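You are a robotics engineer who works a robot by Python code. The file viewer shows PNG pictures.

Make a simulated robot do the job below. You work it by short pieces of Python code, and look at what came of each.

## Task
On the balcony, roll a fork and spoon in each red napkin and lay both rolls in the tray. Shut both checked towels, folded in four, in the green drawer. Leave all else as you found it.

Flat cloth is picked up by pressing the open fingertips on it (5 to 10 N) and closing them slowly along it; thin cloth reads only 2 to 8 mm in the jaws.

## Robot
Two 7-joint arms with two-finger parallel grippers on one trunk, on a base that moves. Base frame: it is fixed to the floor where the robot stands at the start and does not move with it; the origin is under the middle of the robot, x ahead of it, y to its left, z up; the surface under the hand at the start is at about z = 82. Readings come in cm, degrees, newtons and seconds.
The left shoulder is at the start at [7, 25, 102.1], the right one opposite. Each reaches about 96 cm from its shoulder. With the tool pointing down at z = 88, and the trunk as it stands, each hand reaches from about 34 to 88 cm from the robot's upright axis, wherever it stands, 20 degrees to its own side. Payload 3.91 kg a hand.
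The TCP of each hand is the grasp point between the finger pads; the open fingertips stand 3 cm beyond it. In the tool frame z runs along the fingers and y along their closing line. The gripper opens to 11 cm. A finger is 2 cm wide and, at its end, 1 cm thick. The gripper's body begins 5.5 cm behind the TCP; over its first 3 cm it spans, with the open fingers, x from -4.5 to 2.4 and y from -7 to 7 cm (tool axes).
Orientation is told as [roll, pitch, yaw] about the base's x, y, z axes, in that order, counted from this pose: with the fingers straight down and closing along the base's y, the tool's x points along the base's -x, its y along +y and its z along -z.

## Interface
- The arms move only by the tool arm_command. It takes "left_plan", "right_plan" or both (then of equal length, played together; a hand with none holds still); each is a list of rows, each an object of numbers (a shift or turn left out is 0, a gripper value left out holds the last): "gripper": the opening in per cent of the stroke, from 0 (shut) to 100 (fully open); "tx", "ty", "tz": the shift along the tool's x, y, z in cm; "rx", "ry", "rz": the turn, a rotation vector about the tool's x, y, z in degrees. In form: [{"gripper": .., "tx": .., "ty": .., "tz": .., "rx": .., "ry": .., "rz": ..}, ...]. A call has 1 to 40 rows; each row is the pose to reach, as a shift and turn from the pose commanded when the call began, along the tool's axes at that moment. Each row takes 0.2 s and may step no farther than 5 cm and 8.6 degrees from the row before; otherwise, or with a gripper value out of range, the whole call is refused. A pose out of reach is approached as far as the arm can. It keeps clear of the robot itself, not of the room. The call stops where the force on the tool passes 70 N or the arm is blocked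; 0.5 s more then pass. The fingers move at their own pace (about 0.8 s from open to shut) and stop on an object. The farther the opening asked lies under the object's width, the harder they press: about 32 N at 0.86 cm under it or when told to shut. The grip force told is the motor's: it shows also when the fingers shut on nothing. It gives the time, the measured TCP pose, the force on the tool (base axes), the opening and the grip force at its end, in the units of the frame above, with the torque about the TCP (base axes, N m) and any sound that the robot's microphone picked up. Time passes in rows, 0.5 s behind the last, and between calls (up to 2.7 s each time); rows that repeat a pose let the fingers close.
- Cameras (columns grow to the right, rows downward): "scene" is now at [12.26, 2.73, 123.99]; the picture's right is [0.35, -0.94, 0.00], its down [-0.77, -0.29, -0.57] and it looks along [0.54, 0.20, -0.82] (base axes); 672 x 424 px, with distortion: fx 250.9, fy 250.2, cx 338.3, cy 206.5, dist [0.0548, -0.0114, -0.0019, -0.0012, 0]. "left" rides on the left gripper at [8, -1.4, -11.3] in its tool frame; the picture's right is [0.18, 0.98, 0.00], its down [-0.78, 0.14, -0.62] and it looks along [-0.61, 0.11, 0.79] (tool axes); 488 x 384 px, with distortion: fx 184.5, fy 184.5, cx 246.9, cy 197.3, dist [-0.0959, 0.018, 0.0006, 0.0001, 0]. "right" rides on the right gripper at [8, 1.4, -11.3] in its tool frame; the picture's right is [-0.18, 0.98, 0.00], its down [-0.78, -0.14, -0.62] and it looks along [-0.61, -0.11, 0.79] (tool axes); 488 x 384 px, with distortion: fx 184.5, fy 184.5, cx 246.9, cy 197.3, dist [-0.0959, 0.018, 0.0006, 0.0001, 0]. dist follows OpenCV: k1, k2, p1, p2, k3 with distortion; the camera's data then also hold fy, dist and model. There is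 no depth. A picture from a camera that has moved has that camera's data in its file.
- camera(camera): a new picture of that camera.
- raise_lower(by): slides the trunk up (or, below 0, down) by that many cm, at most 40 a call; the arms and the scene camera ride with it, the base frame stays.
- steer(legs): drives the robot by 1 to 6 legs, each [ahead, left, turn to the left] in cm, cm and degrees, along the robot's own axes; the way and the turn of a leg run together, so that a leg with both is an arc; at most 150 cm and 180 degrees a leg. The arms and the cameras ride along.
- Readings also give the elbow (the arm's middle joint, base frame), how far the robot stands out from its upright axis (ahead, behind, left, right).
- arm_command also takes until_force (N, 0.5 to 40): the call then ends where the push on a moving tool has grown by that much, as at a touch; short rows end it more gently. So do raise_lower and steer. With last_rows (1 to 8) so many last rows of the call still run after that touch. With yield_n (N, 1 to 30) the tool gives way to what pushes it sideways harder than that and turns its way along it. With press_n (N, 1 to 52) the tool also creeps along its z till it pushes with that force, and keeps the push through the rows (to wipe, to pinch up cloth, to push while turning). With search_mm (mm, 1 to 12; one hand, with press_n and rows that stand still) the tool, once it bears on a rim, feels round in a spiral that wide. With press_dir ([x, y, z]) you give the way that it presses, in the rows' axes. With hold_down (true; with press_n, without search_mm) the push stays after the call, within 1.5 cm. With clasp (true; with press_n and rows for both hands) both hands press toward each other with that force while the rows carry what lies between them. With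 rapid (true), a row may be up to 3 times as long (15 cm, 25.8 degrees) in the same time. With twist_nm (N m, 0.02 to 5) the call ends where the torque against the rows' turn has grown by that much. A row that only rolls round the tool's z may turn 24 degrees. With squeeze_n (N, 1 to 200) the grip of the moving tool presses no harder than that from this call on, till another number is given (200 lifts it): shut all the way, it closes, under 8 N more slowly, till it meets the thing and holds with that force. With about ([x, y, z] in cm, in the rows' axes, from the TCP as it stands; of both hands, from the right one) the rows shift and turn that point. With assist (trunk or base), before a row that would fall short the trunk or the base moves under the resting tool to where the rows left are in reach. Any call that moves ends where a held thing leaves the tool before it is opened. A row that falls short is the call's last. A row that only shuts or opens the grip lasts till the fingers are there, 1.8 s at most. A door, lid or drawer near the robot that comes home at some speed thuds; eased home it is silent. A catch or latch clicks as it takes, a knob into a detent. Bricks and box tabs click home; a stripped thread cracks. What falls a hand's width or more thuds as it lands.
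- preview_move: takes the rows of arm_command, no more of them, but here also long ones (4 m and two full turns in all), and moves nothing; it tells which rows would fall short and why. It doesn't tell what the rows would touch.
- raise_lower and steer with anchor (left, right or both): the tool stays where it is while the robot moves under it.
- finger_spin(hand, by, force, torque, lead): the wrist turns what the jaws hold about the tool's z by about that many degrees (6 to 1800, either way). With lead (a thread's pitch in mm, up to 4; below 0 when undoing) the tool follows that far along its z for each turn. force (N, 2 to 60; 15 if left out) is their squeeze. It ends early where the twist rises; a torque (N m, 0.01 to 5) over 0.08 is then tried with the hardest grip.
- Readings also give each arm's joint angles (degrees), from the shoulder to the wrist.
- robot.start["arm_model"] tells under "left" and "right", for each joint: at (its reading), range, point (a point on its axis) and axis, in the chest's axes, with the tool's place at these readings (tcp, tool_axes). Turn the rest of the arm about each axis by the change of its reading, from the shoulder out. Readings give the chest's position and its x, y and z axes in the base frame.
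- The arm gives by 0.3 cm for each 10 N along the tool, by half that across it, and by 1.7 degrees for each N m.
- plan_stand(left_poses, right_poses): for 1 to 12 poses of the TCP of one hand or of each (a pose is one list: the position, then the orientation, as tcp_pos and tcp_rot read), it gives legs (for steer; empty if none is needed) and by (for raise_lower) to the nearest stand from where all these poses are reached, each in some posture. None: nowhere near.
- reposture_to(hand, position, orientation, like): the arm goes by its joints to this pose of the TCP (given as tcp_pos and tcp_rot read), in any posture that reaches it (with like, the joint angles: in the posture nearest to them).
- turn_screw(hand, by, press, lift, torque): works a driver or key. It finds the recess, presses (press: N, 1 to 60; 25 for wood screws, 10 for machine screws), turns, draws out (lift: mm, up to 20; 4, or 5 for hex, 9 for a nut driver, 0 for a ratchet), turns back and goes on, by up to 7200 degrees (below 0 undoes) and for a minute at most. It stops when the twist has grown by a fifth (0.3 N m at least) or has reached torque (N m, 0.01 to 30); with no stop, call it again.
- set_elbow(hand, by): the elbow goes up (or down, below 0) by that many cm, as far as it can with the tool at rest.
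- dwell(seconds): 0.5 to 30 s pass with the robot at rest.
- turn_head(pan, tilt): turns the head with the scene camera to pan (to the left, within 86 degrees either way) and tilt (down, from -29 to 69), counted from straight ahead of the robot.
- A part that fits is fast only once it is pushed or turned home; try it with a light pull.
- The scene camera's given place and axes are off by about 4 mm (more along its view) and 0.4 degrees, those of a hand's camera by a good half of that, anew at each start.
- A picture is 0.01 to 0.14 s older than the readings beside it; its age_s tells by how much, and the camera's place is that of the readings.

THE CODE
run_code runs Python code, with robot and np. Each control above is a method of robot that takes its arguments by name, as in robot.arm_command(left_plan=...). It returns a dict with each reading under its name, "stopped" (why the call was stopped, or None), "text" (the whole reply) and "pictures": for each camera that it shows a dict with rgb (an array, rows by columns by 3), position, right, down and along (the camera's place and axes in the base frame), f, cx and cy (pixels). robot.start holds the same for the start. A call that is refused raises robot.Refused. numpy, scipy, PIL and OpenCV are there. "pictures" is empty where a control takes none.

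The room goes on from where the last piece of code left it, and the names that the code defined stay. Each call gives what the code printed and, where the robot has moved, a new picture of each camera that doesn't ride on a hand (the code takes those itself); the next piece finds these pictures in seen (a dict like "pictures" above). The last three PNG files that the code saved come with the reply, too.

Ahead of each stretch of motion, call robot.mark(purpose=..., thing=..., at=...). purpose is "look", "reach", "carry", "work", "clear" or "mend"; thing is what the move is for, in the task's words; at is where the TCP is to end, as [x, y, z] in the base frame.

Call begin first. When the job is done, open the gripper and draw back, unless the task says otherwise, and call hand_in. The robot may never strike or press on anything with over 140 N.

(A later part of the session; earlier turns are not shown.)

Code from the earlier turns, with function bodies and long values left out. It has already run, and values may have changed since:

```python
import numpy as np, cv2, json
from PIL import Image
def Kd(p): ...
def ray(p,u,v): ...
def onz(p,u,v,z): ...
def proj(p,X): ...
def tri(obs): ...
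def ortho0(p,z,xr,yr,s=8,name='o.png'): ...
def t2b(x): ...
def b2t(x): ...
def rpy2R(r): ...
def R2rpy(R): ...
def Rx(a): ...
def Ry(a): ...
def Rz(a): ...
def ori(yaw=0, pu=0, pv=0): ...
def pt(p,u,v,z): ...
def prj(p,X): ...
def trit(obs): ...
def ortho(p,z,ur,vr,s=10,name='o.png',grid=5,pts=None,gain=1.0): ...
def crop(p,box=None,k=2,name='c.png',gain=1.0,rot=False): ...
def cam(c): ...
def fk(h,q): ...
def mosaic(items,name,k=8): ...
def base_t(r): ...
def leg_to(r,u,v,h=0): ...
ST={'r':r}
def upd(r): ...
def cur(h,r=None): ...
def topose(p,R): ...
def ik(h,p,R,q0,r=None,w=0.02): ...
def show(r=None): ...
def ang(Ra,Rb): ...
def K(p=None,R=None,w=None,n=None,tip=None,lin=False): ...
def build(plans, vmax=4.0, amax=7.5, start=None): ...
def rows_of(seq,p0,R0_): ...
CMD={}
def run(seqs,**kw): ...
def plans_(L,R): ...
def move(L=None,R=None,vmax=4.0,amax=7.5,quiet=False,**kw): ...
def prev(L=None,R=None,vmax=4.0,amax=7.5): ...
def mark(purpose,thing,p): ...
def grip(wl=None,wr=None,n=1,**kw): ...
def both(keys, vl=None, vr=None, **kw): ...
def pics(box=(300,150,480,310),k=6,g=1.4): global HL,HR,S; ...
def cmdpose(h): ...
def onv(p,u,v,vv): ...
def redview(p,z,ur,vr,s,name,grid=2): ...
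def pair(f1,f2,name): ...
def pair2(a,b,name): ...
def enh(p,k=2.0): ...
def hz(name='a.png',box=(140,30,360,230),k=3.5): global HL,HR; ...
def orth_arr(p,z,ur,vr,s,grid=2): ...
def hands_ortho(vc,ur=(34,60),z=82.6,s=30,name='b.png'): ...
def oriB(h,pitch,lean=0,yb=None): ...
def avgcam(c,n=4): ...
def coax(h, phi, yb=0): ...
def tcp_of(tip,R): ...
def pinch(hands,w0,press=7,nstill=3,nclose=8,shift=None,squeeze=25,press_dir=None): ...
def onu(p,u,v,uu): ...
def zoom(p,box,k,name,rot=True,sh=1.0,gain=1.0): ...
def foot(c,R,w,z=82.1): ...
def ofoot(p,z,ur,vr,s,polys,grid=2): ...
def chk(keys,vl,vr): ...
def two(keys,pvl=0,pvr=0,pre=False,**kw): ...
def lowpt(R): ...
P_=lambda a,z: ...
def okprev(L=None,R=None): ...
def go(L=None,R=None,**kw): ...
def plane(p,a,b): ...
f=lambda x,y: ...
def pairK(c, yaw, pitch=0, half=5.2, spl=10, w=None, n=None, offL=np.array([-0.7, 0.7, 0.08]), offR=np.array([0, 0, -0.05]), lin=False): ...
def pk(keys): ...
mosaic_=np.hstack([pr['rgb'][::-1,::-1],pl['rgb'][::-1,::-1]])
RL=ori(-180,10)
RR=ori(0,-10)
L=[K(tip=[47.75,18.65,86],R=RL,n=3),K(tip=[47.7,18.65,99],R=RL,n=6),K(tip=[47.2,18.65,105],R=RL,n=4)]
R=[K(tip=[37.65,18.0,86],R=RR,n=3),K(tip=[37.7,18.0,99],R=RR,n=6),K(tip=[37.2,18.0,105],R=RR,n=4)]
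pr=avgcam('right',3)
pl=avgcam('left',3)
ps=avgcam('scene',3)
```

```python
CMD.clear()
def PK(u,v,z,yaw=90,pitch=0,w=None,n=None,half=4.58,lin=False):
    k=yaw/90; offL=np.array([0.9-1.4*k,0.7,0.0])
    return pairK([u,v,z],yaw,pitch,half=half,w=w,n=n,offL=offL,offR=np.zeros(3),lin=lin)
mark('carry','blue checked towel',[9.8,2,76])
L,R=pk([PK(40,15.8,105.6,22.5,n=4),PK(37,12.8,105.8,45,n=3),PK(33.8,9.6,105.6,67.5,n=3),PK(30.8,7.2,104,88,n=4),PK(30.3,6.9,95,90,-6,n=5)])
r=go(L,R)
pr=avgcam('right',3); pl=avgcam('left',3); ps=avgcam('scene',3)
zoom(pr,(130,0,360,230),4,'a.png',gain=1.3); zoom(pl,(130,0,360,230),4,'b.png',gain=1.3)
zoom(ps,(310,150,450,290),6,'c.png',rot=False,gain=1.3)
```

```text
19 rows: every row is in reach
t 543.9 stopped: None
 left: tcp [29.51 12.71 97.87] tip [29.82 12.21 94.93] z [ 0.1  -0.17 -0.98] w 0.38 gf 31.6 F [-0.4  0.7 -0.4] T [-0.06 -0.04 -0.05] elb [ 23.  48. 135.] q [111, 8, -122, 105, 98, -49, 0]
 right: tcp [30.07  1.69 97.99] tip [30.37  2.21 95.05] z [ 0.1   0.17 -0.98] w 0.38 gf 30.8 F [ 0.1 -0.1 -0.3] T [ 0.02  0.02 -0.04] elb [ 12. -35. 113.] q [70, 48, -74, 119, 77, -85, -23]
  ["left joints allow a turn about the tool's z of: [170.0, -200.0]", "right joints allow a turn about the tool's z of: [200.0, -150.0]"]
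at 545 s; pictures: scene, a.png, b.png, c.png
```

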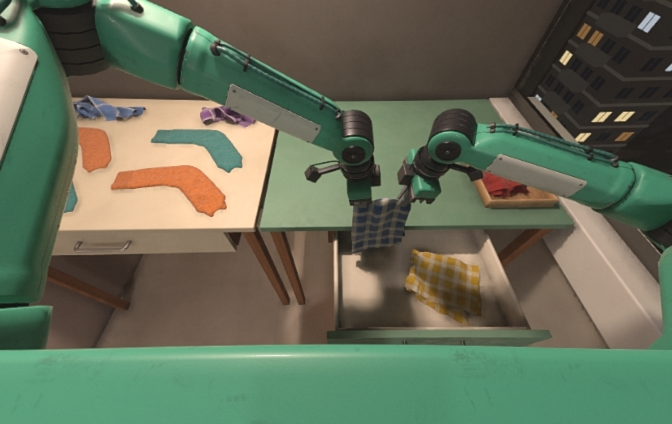

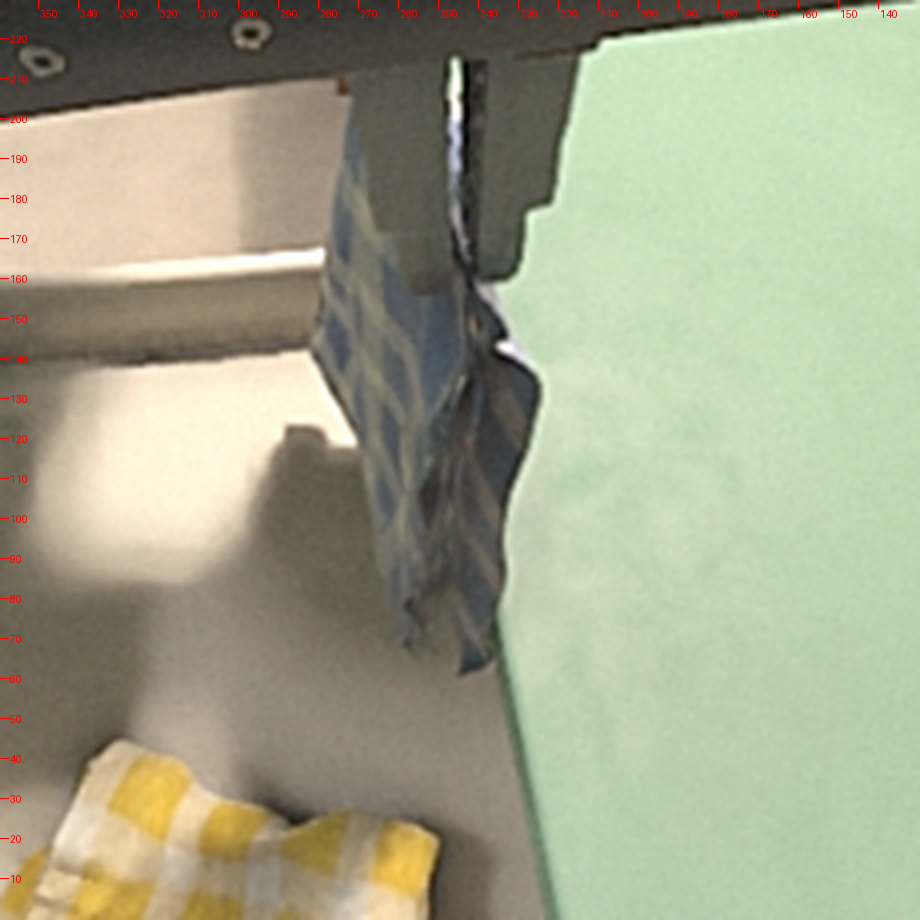

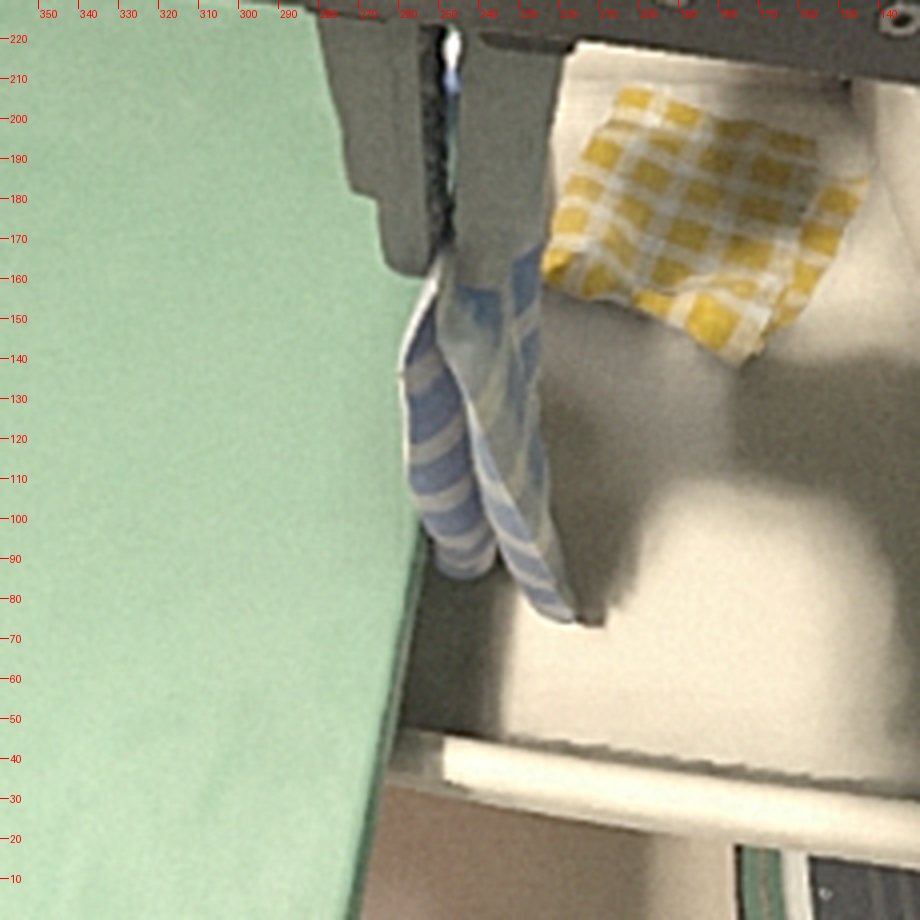

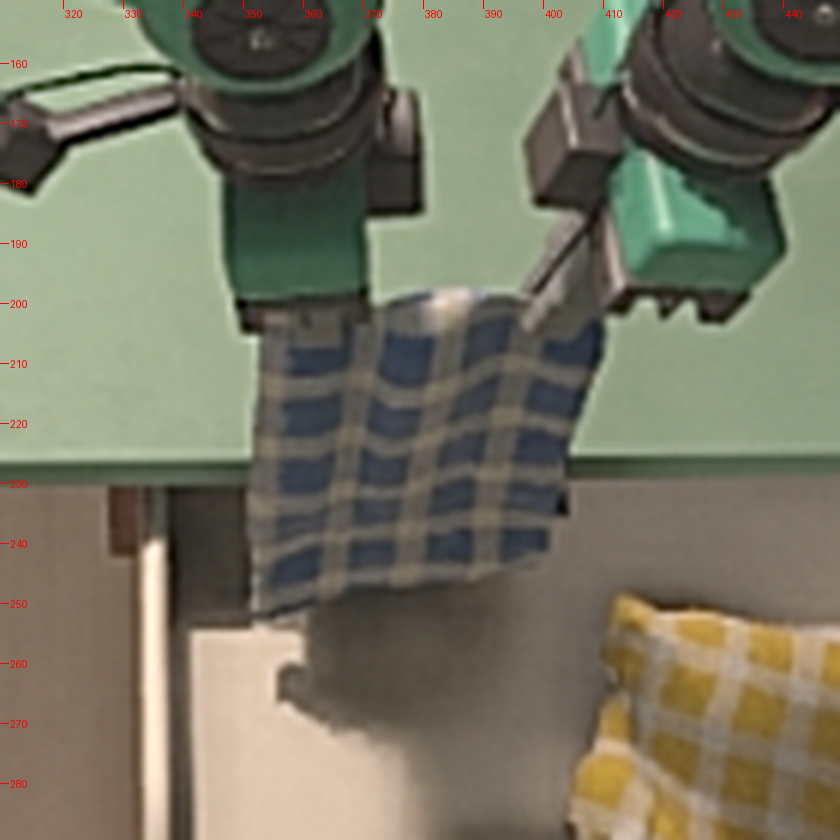

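```python
print('A left',trit([(ps,351.5+2,252.5+2.5),(pl,216,75)]))
print('A right',trit([(ps,400.3+2,243+2.5),(pr,257,67)]))
print('B right',trit([(ps,404+2,235.5+2.5),(pr,244.5,61)]))
for z in(72,73,74,75): print('B left at z',z,pt(pl,243,85,z).round(1))
```

```text
A left (array([26.24, 14.27, 75.71]), [0.34, 0.34])
A right (array([29.78, -1.37, 75.21]), [0.08, 0.08])
B right (array([31.45, -2.6 , 76.69]), [0.24, 0.24])
B left at z 72 [30.8 12.7 72. ]
B left at z 73 [30.7 13.  73. ]
B left at z 74 [30.6 13.3 74. ]
B left at z 75 [30.5 13.6 75. ]
at 545 s; pictures: none, as the robot has not moved
```

```python
CMD.clear()
L,R=pk([PK(29.3,7.5,90.2,90,-22,n=5)])
r=go(L,R)
pr=avgcam('right',3); pl=avgcam('left',3); ps=avgcam('scene',3)
zoom(pr,(170,0,400,230),4,'a.png',gain=1.3); zoom(pl,(90,0,320,230),4,'b.png',gain=1.3)
zoom(ps,(310,160,450,300),6,'c.png',rot=False,gain=1.3)
```

```text
5 rows: every row is in reach
t 546.6 stopped: None
 left: tcp [27.7  13.34 92.93] tip [28.81 12.8  90.2 ] z [ 0.37 -0.18 -0.91] w 0.38 gf 32.2 F [-0.   0.7 -0.9] T [-0.08 -0.01 -0.04] elb [ 23.  44. 136.] q [112, 3, -130, 114, 63, -46, 33]
 right: tcp [28.2   2.45 92.91] tip [29.33  2.96 90.18] z [ 0.37  0.17 -0.91] w 0.38 gf 31.0 F [ 0.3 -0.  -0.4] T [ 0.01  0.08 -0.01] elb [  9. -36. 110.] q [62, 51, -79, 128, 50, -77, -15]
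  ["left joints allow a turn about the tool's z of: [230.0, -220.0]", "right joints allow a turn about the tool's z of: [240.0, -190.0]"]
at 548 s; pictures: scene, a.png, b.png, c.png
```

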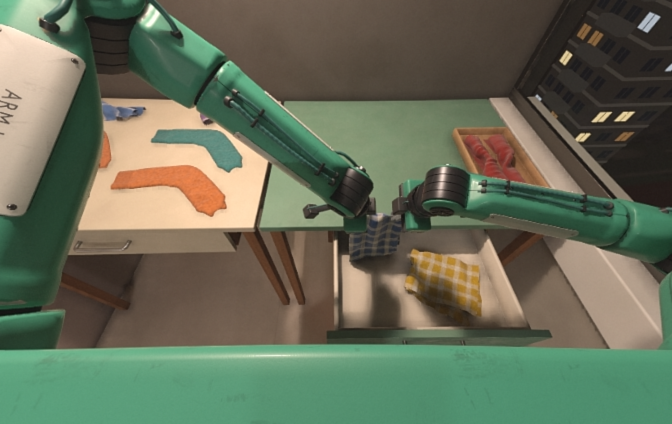

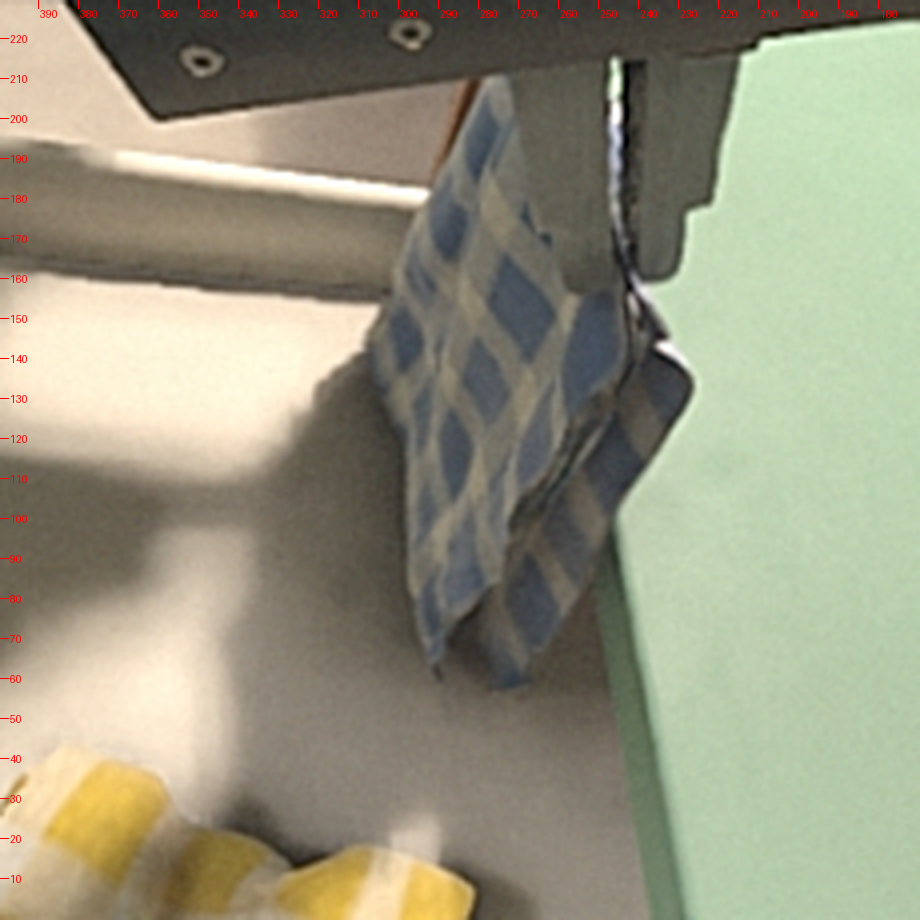

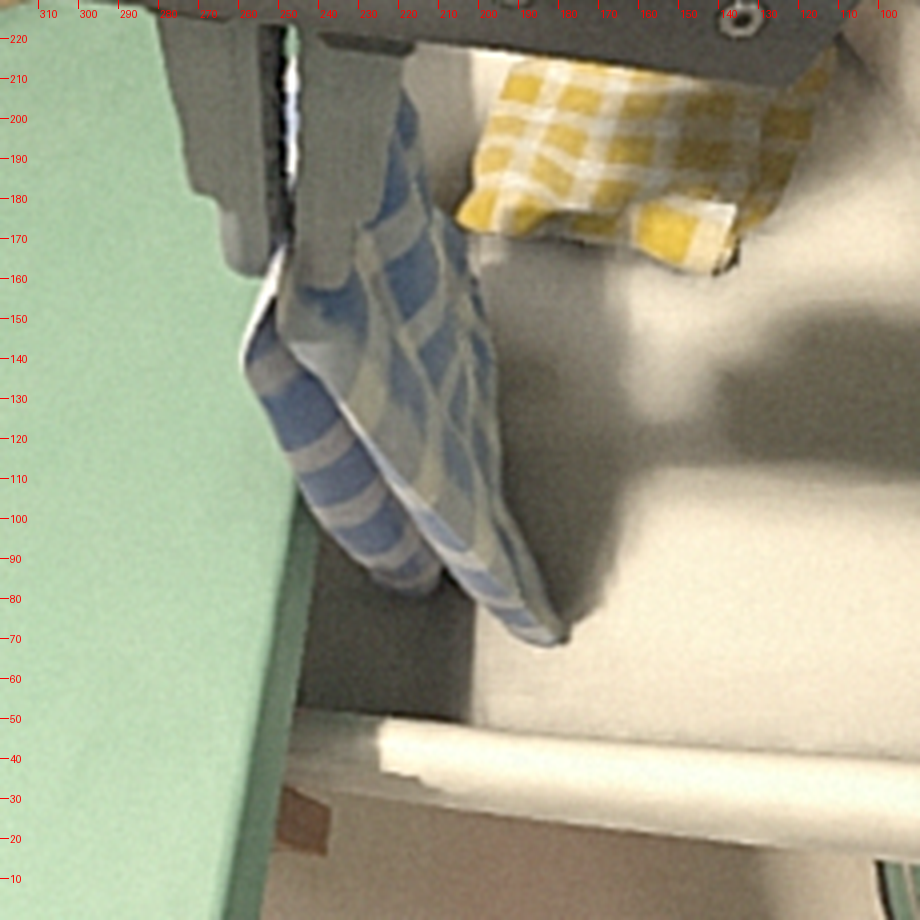

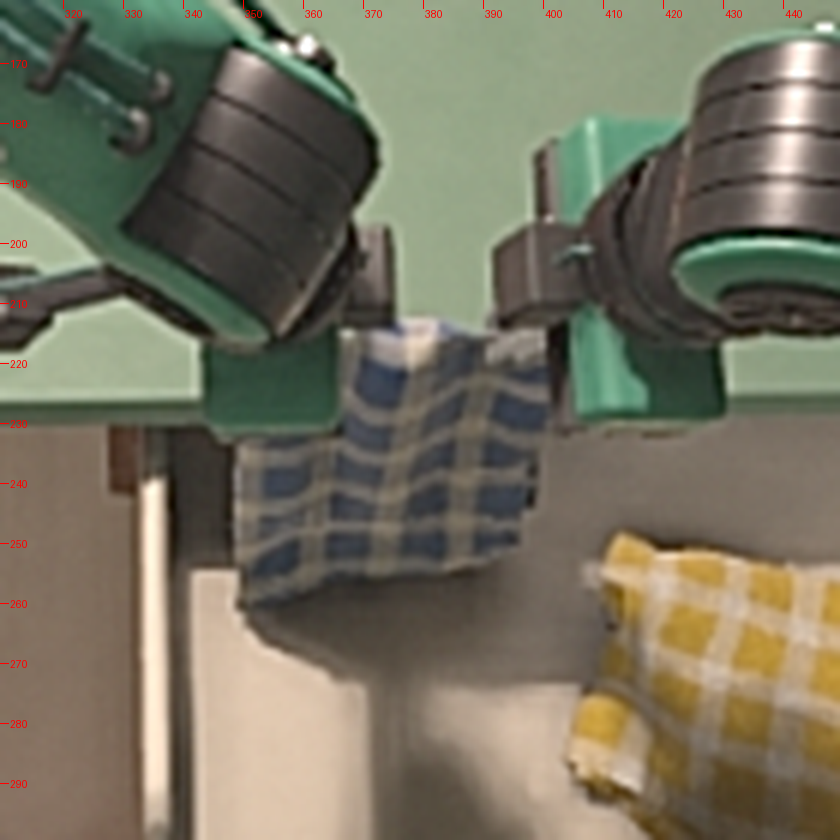

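```python
print('A left on floor',pt(pl,180,69,69.4).round(1), trit([(ps,349+2,260.5+2.5),(pl,180,69)]))
print('A right',trit([(ps,396+2,251+2.5),(pr,290,61)]))
print('B right',trit([(ps,398.5+2,244.5+2.5),(pr,274,57.5)]))
for z in(69.4,70.5,72): print('B left at z',z,pt(pl,215,81,z).round(1))
```

```text
A left on floor [25.5 15.1 69.4] (array([25.62, 15.01, 71.04]), [0.55, 0.55])
A right (array([29.43, -0.88, 70.4 ]), [0.09, 0.09])
B right (array([31.4 , -1.76, 71.31]), [0.01, 0.01])
B left at z 69.4 [30.8 13.7 69.4]
B left at z 70.5 [30.6 14.  70.5]
B left at z 72 [30.2 14.5 72. ]
at 548 s; pictures: none, as the robot has not moved
```

```python
CMD.clear()
L,R=pk([PK(26.5,7.3,89.6,90,-24,n=2),PK(23.6,7.2,88.3,90,-25,n=2),PK(22.6,7.2,85.5,90,-26,n=3)])
r=go(L,R)
pr=avgcam('right',3); pl=avgcam('left',3); ps=avgcam('scene',3)
zoom(pr,(150,0,380,230),4,'a.png',gain=1.3); zoom(pl,(110,0,340,230),4,'b.png',gain=1.3)
zoom(ps,(310,180,450,320),6,'c.png',rot=False,gain=1.3)
```

```text
7 rows: every row is in reach
t 549.7 stopped: None
 left: tcp [20.78 12.97 88.1 ] tip [22.07 12.46 85.44] z [ 0.43 -0.17 -0.89] w 0.38 gf 31.9 F [ 0.   0.9 -0.7] T [-0.09  0.01 -0.05] elb [ 25.  40. 131.] q [104, -3, -131, 121, 48, -57, 50]
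 right: tcp [21.28  2.09 88.18] tip [22.56  2.61 85.52] z [ 0.43  0.17 -0.89] w 0.38 gf 30.9 F [ 0.1  0.1 -0.1] T [ 0.01  0.07 -0.02] elb [  6. -37. 107.] q [54, 54, -85, 136, 33, -75, -7]
  ["left joints allow a turn about the tool's z of: [70.0, -220.0]", "right joints allow a turn about the tool's z of: [260.0, -210.0]"]
at 550 s; pictures: scene, a.png, b.png, c.png
```

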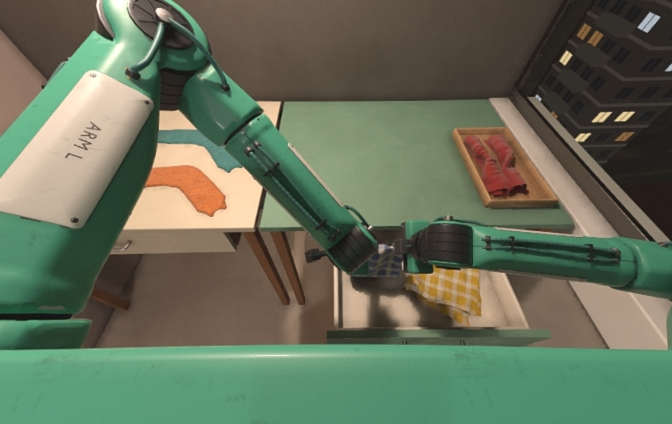

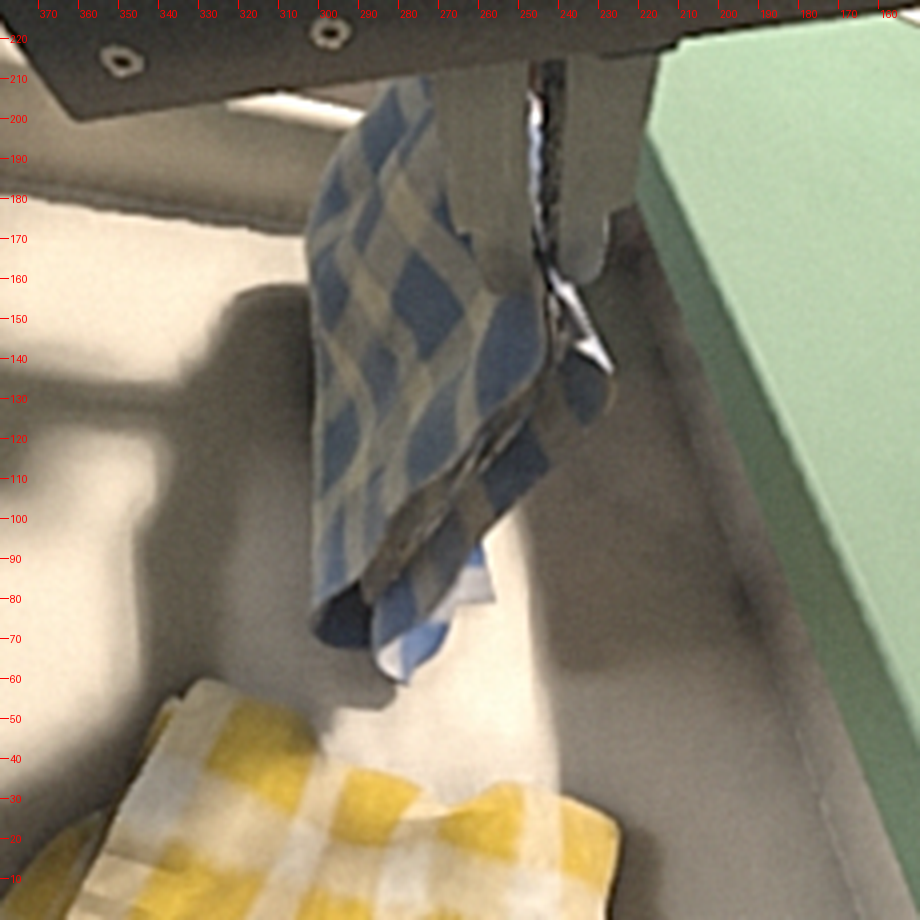

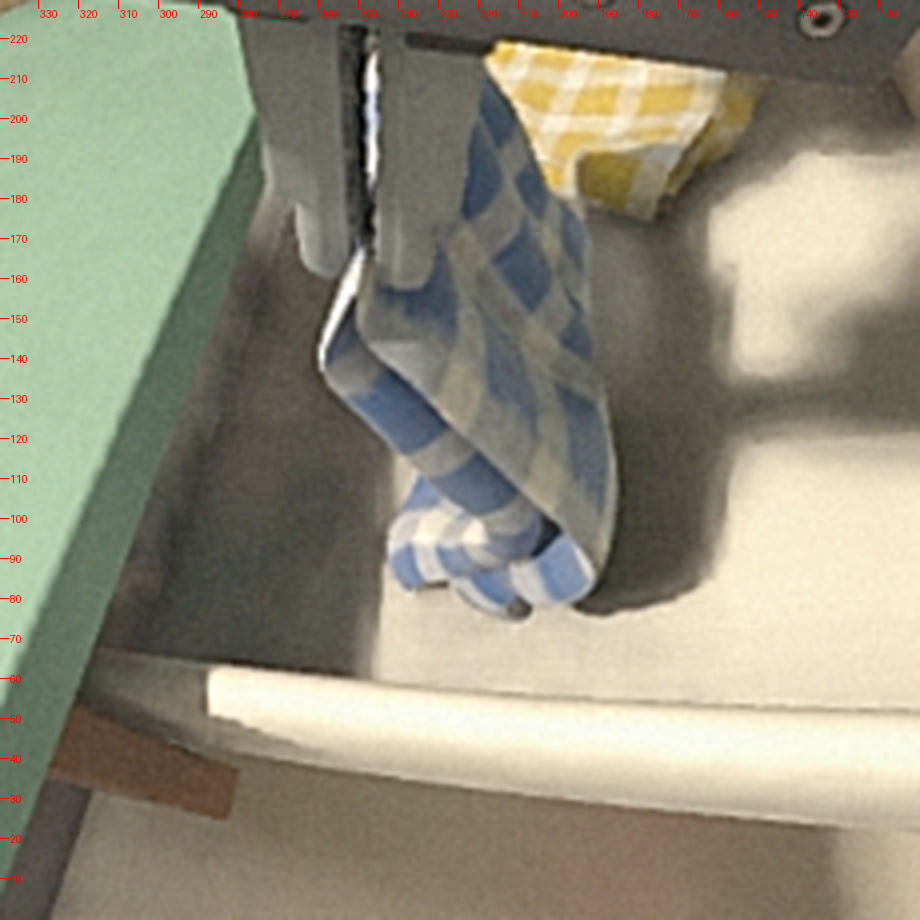

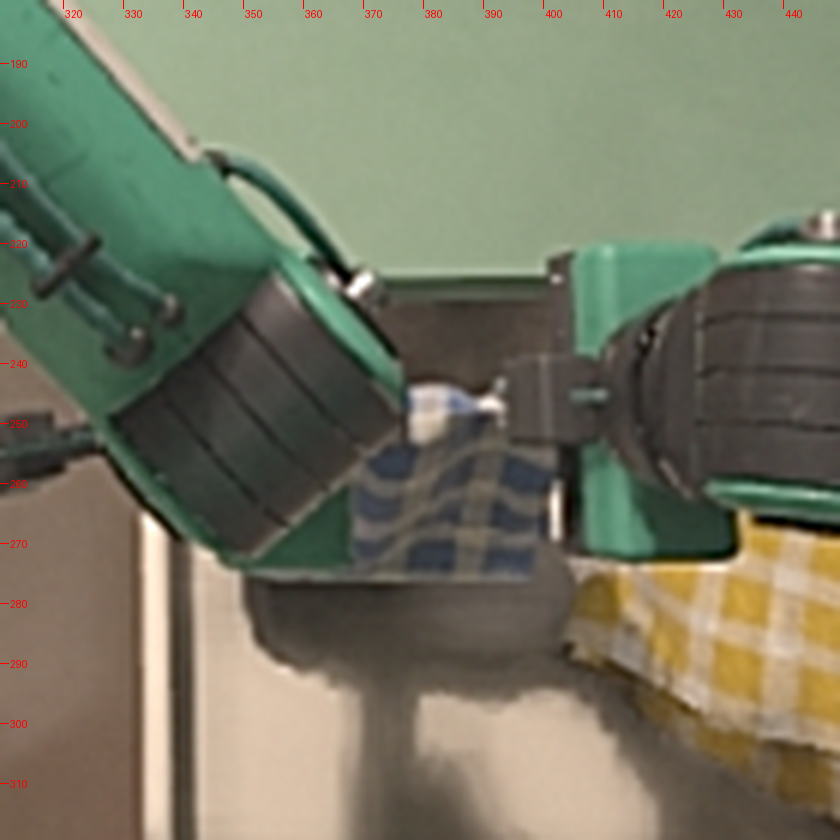

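```python
for nm,p,q,z in(('B left end',pl,(242,90),70.6),('A left corner',pl,(210,76),69.6),('A left bend',pl,(190,88),71.5),('B right a',pr,(256,79),69.6),('right b',pr,(278,58),70.5),('right c',pr,(268,72),70),('A right bend',pr,(301,72),70.5)):
    print(nm,pt(p,*q,z).round(1))
zoom(pr,(240,40,320,120),11,'a.png',gain=1.6); zoom(pl,(175,55,255,135),11,'b.png',gain=1.5)
```

```text
B left end [27.7 14.2 70.6]
A left corner [23.2 15.5 69.6]
A left bend [20.2 14.6 71.5]
B right a [27.7 -0.2 69.6]
right b [24.  -2.8 70.5]
right c [25.7 -1.1 70. ]
A right bend [21.2 -1.  70.5]
at 550 s; pictures: a.png, b.png
```

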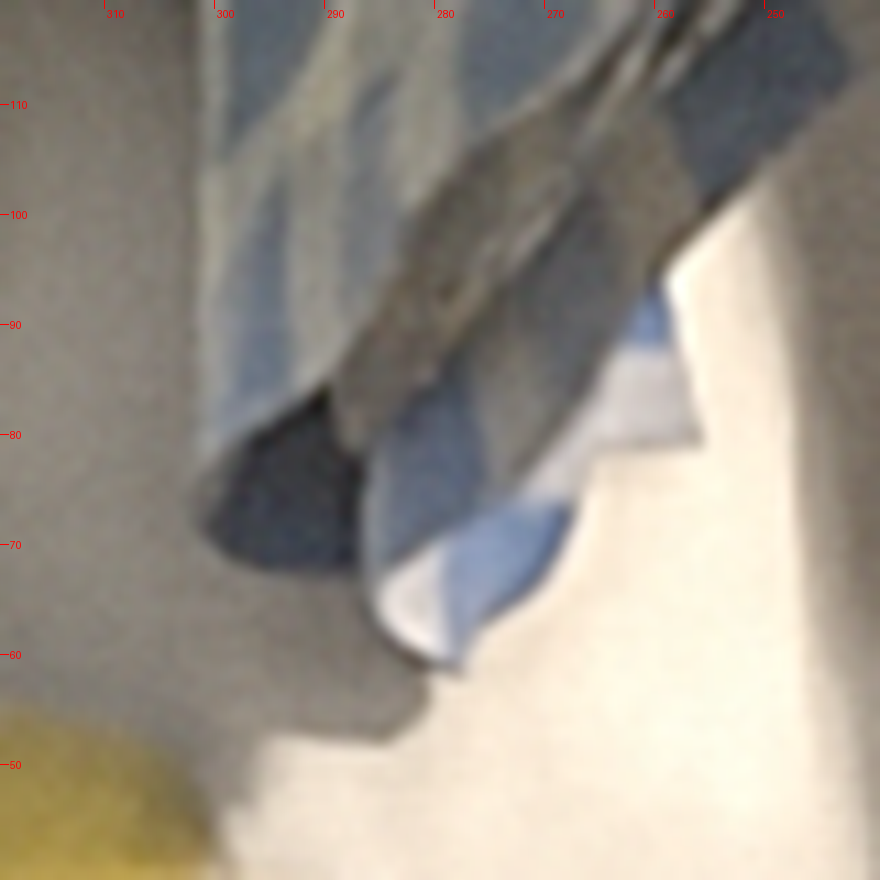

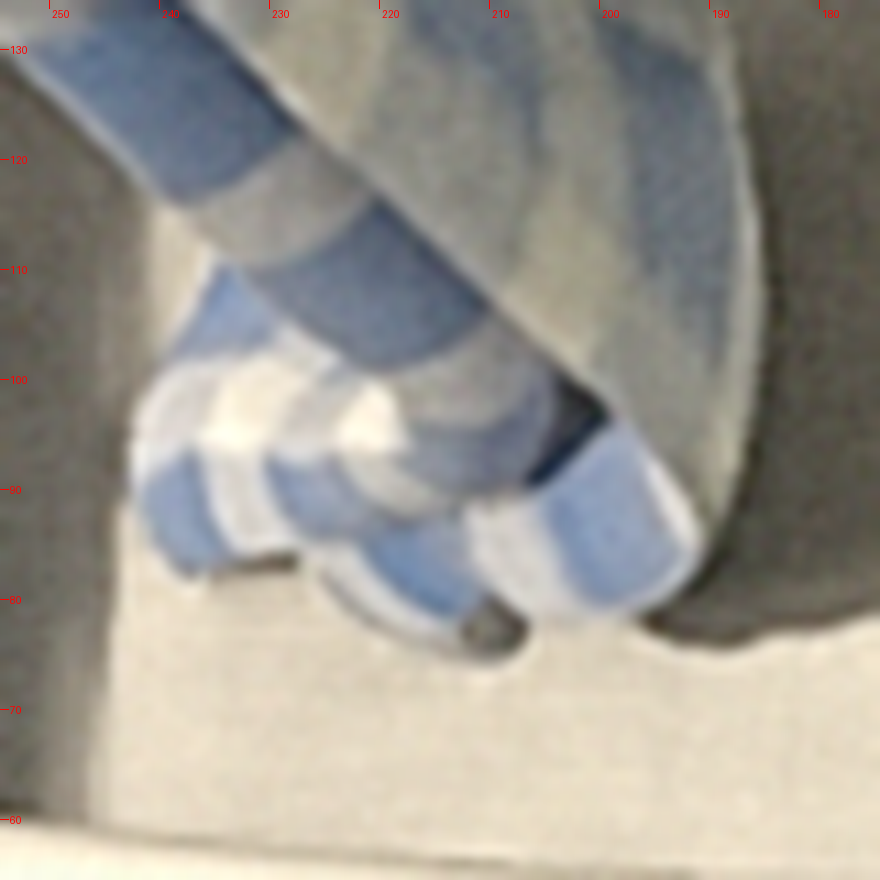

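```python
CMD.clear()
import copy
r=ST['r']; print(r['chest position'], b2t(r['chest position']))
print([l for l in r['text'].split('\n') if l.startswith(('stands','trunk'))])
for pit in(15,25,35):
    ks=[PK(23,7.2,92,90,-15,n=3),PK(16,7.2,99.5,90,pit/2,n=4),PK(1,7.2,99.5,90,pit,n=5),PK(0.3,7.2,94.5,90,pit,n=3),PK(8,7.2,91,90,pit,n=3),PK(16,7.2,85,90,pit,n=3),PK(23,7.2,79,90,10,n=3),PK(27.5,7.2,75,90,-3,n=3)]
    print(pit); okprev(*pk(ks))
for dz in(0,12,20):
  rr=dict(r); rr['chest position']=np.array(r['chest position'])+[0,0,dz]
  for (u,z,pit) in((0.5,99.5,10),(0.5,99.5,25),(0.3,94.5,25),(16,85,25),(27.5,75,-3)):
    kl,kr=PK(u,7.2,z,90,pit)
    print(dz,(u,z,pit),[(lambda s:(s[0].round().astype(int).tolist(),s[1],s[2].round().tolist()))(ik(h,k['tip']-3*k['R'][:,2],k['R'],r[h+'_joint angles'],r=rr)) for h,k in(('left',kl),('right',kr))])
```

```text
[-26.6, 8.72, 122.08] [-20.9167061   18.60348908 122.08      ]
['trunk travel left (down, up): [-65.6, 28.4]', 'stands out: [54.0, 29.0, 32.0, 63.0]']
15
27 rows: right hand would fall short: row 10, 11, 12, 13, 14, 15, 16, 17 (row 10: joint 4 at its end (1 is at the shoulder); short by 3.5 cm and 1.0 degrees; another posture of the arm reaches the last pose; with assist the robot looks for a place from which the rows are in reach)
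25
27 rows: right hand would fall short: row 11, 12, 13, 14, 15, 16 (row 11: joint 4 at its end (1 is at the shoulder); short by 3.0 cm and 2.0 degrees; another posture of the arm reaches the last pose; with assist the robot looks for a place from which the rows are in reach)
35
29 rows: every row is in reach
0 (0.5, 99.5, 10) [([105, 5, -102, 136, 95, -58, 40], 0.0, [25.0, 45.0, 132.0]), ([100, 48, -105, 144, 105, -72, 1], 7.07, [13.0, -35.0, 126.0])]
0 (0.5, 99.5, 25) [([94, 11, -98, 131, 106, -61, 26], 0.0, [25.0, 49.0, 124.0]), ([83, 53, -90, 144, 110, -81, 0], 2.56, [11.0, -38.0, 119.0])]
0 (0.3, 94.5, 25) [([92, 10, -106, 130, 100, -56, 25], 0.0, [26.0, 48.0, 123.0]), ([72, 54, -90, 144, 98, -80, 0], 1.79, [10.0, -38.0, 114.0])]
0 (16, 85, 25) [([81, 15, -107, 104, 103, -64, -5], 0.0, [24.0, 52.0, 115.0]), ([54, 47, -76, 117, 90, -90, -21], 0.0, [9.0, -35.0, 106.0])]
0 (27.5, 75, -3) [([88, 5, -128, 96, 78, -42, 7], 0.0, [26.0, 45.0, 120.0]), ([52, 45, -83, 108, 60, -70, -26], 0.0, [9.0, -33.0, 104.0])]
12 (0.5, 99.5, 10) [([98, -2, -120, 132, 74, -48, 46], 0.0, [26.0, 40.0, 139.0]), ([73, 51, -109, 144, 71, -70, 4], 3.74, [11.0, -37.0, 126.0])]
12 (0.5, 99.5, 25) [([88, 8, -115, 126, 93, -51, 24], 0.0, [26.0, 47.0, 132.0]), ([53, 55, -84, 142, 83, -83, -3], 0.0, [5.0, -38.0, 119.0])]
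12 (0.3, 94.5, 25) [([84, 6, -121, 122, 88, -46, 23], 0.0, [26.0, 46.0, 129.0]), ([48, 54, -87, 138, 76, -80, -6], 0.0, [4.0, -38.0, 117.0])]
12 (16, 85, 25) [([71, 12, -113, 93, 97, -58, -12], 0.0, [23.0, 50.0, 120.0]), ([46, 44, -80, 106, 80, -82, -29], 0.0, [8.0, -33.0, 113.0])]
12 (27.5, 75, -3) [([76, 0, -134, 81, 74, -35, 5], 0.0, [24.0, 42.0, 123.0]), ([45, 39, -87, 94, 54, -58, -30], 0.0, [8.0, -30.0, 111.0])]
20 (0.5, 99.5, 10) [([90, -4, -130, 126, 63, -45, 49], 0.0, [26.0, 39.0, 141.0]), ([44, 55, -92, 142, 52, -78, -1], 0.0, [2.0, -38.0, 124.0])]
20 (0.5, 99.5, 25) [([82, 5, -124, 119, 86, -45, 22], 0.0, [25.0, 45.0, 136.0]), ([45, 53, -89, 134, 73, -78, -9], 0.0, [4.0, -38.0, 124.0])]
20 (0.3, 94.5, 25) [([78, 4, -128, 114, 83, -42, 20], 0.0, [25.0, 44.0, 133.0]), ([41, 52, -91, 129, 68, -74, -12], 0.0, [3.0, -37.0, 122.0])]
20 (16, 85, 25) [([63, 9, -114, 83, 95, -56, -18], 0.0, [21.0, 48.0, 124.0]), ([40, 40, -81, 96, 76, -77, -35], 0.0, [6.0, -30.0, 118.0])]
20 (27.5, 75, -3) [([65, -2, -134, 67, 74, -32, -3], 0.0, [22.0, 41.0, 124.0]), ([40, 34, -88, 81, 53, -51, -35], 0.0, [8.0, -27.0, 116.0])]
at 550 s; pictures: scene
```

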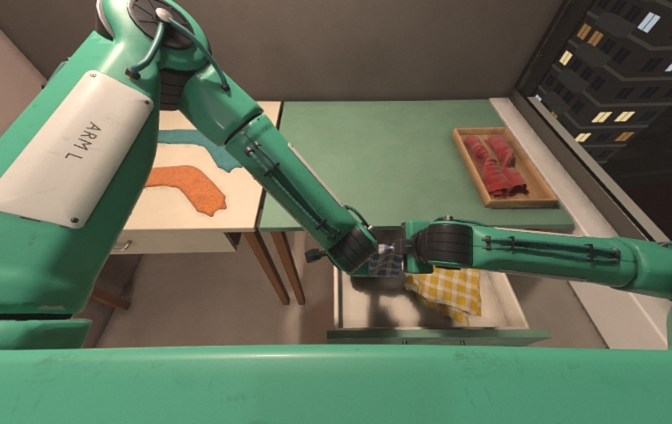

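```python
CMD.clear()
mark('mend','blue checked towel',[2,2,98])
r=upd(robot.raise_lower(by=14.5)); show(r); CMD.clear()
ks=[PK(12,7.2,100.5,90,3,n=4),PK(1.5,7.2,100,90,24,n=4),PK(0.3,7.2,95,90,26,n=3)]
rest=[PK(8,7.2,91.5,90,28,n=3),PK(16,7.2,85.5,90,28,n=3),PK(23,7.2,79,90,14,n=3),PK(27.5,7.2,75,90,-3,n=3)]
okprev(*pk(ks+rest))
r=go(*pk(ks))
pr=avgcam('right',3); pl=avgcam('left',3); ps=avgcam('scene',3)
zoom(pr,(70,0,320,230),4,'a.png',gain=1.3); zoom(pl,(170,0,420,230),4,'b.png',gain=1.3)
```

```text
t 552.8 stopped: None
 left: tcp [ 20.85  12.96 102.55] tip [22.14 12.45 99.89] z [ 0.43 -0.17 -0.89] w 0.38 gf 31.5 F [-0.1  0.9 -1. ] T [-0.11 -0.04 -0.05] elb [ 25.  40. 145.] q [104, -3, -131, 121, 48, -57, 50]
 right: tcp [ 21.32   2.06 102.65] tip [22.6   2.58 99.99] z [ 0.43  0.17 -0.89] w 0.38 gf 30.9 F [-0.1  0.  -0.4] T [-0.01  0.04 -0.03] elb [  6. -37. 122.] q [54, 54, -85, 136, 33, -75, -7]
23 rows: every row is in reach
11 rows: every row is in reach
t 555.8 stopped: None
 left: tcp [ 1.04 12.94 97.65] tip [-0.24 12.41 94.99] z [-0.43 -0.17 -0.89] w 0.35 gf 32.3 F [-0.5  0.2  0.5] T [ 0.03 -0.14  0.  ] elb [ 26.  42. 135.] q [90, 0, -129, 120, 92, -36, 23]
 right: tcp [ 1.6   2.05 97.58] tip [ 0.33  2.57 94.91] z [-0.43  0.17 -0.89] w 0.38 gf 30.7 F [0.1 0.2 0. ] T [-0.04 -0.07  0.02] elb [  4. -37. 119.] q [47, 54, -89, 136, 74, -78, -8]
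  ["left joints allow a turn about the tool's z of: [190.0, -200.0]", "right joints allow a turn about the tool's z of: [180.0, -160.0]"]
at 558 s; pictures: scene, a.png, b.png
```

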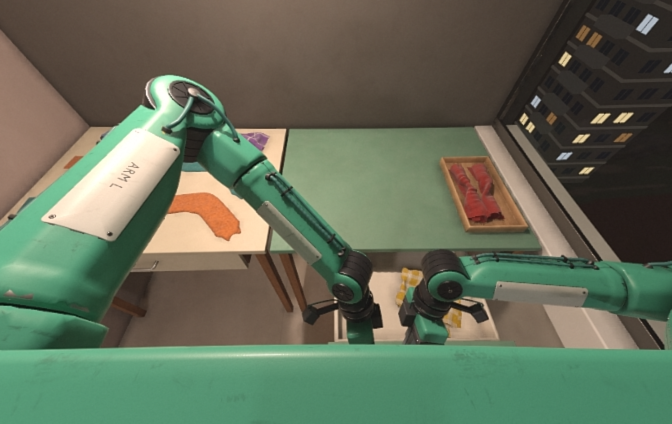

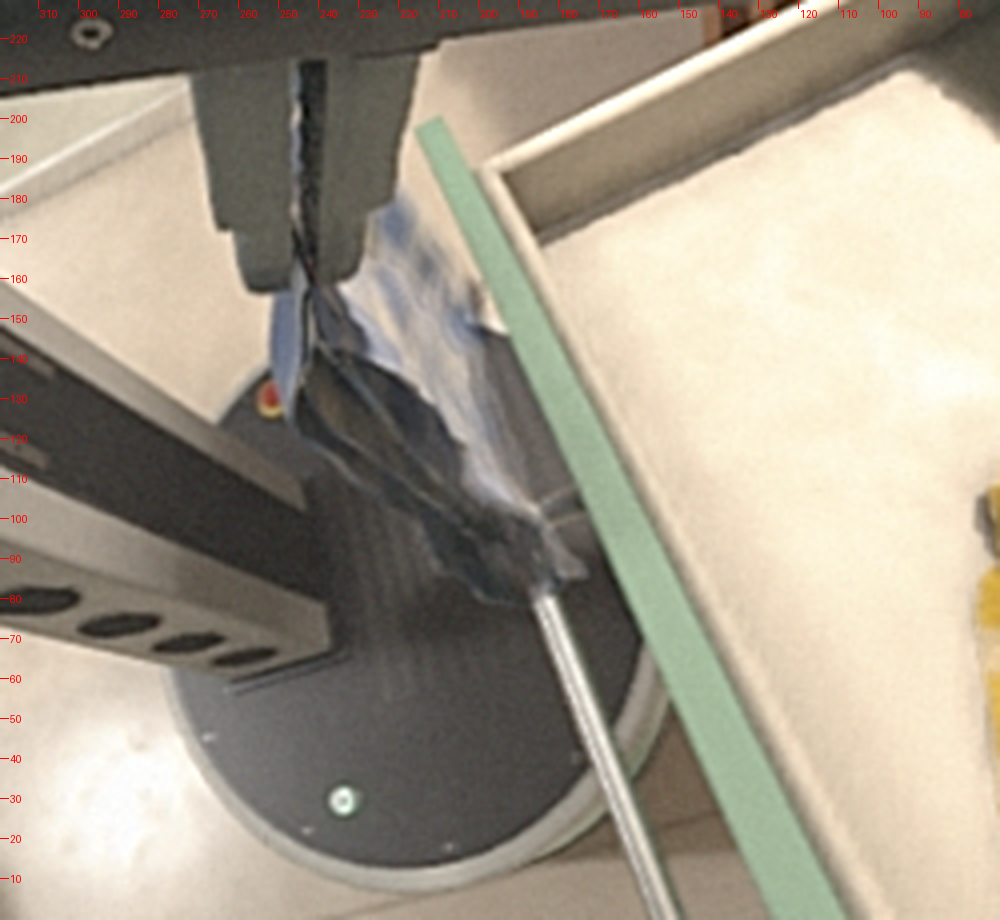

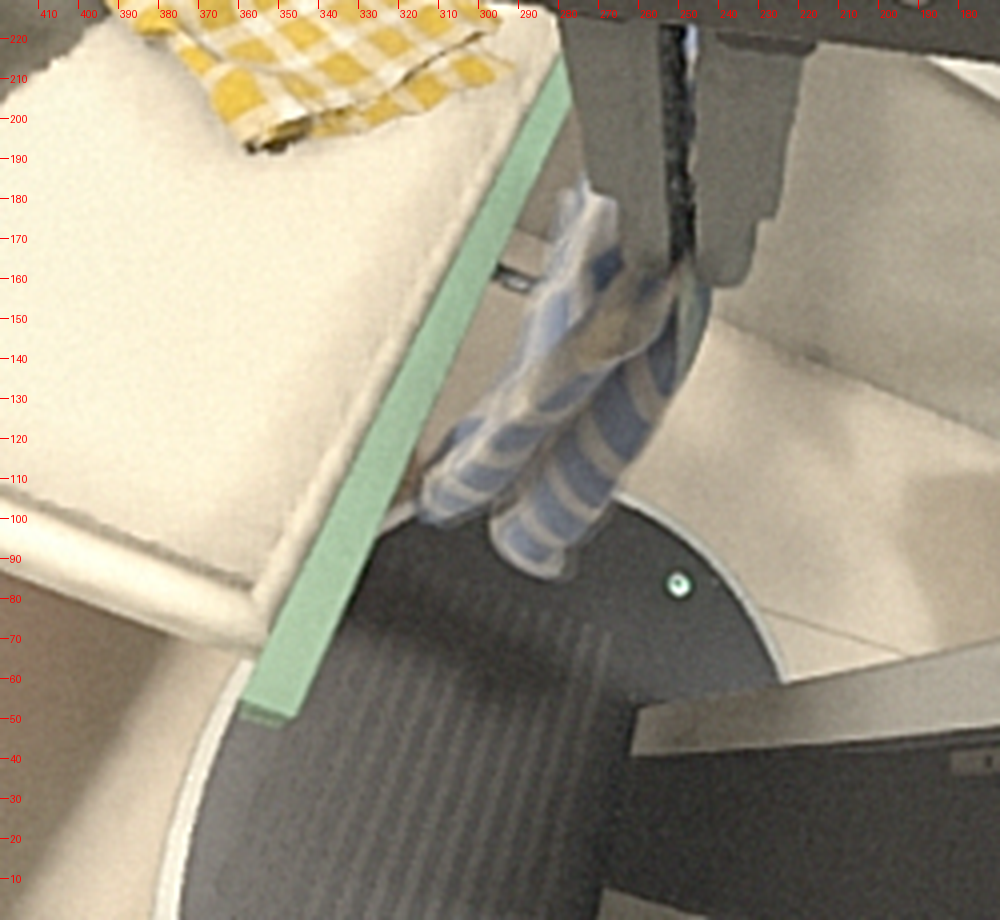

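```python
CMD.clear()
mark('carry','blue checked towel',[26,2,78])
ks=[PK(4.5,7.1,91.5,90,30,n=2),PK(10,7,88,90,32,n=2),PK(15,6.9,83.3,90,28,n=3),PK(20,6.9,78,90,15,n=3),PK(24,6.9,75.6,90,2,n=3),PK(26.8,6.9,75,90,-6,n=3)]
r=go(*pk(ks))
pr=avgcam('right',3); pl=avgcam('left',3); ps=avgcam('scene',3)
Image.fromarray(pr['rgb'][::-1,::-1]).resize((1220,960),Image.LANCZOS).save('a.png')
Image.fromarray(pl['rgb'][::-1,::-1]).resize((1220,960),Image.LANCZOS).save('b.png')
zoom(ps,(310,220,490,360),6,'c.png',rot=False,gain=1.2)
```

```text
16 rows: every row is in reach
t 561.4 stopped: None
 left: tcp [26.02 12.55 78.01] tip [26.33 12.01 75.08] z [ 0.1  -0.18 -0.98] w 0.35 gf 31.4 F [-0.6  0.6 -0.5] T [-0.07 -0.03  0.02] elb [ 22.  45. 120.] q [67, 4, -124, 80, 59, -43, 6]
 right: tcp [26.36  1.86 77.93] tip [26.64  2.38 74.99] z [ 0.09  0.17 -0.98] w 0.35 gf 30.0 F [ 0.2  0.2 -0.4] T [-0.04  0.08  0.  ] elb [  8. -30. 113.] q [43, 39, -89, 94, 49, -54, -28]
  ["left joints allow a turn about the tool's z of: [190.0, -230.0]", "right joints allow a turn about the tool's z of: [260.0, -180.0]"]
at 561 s; pictures: scene, a.png, b.png, c.png
```

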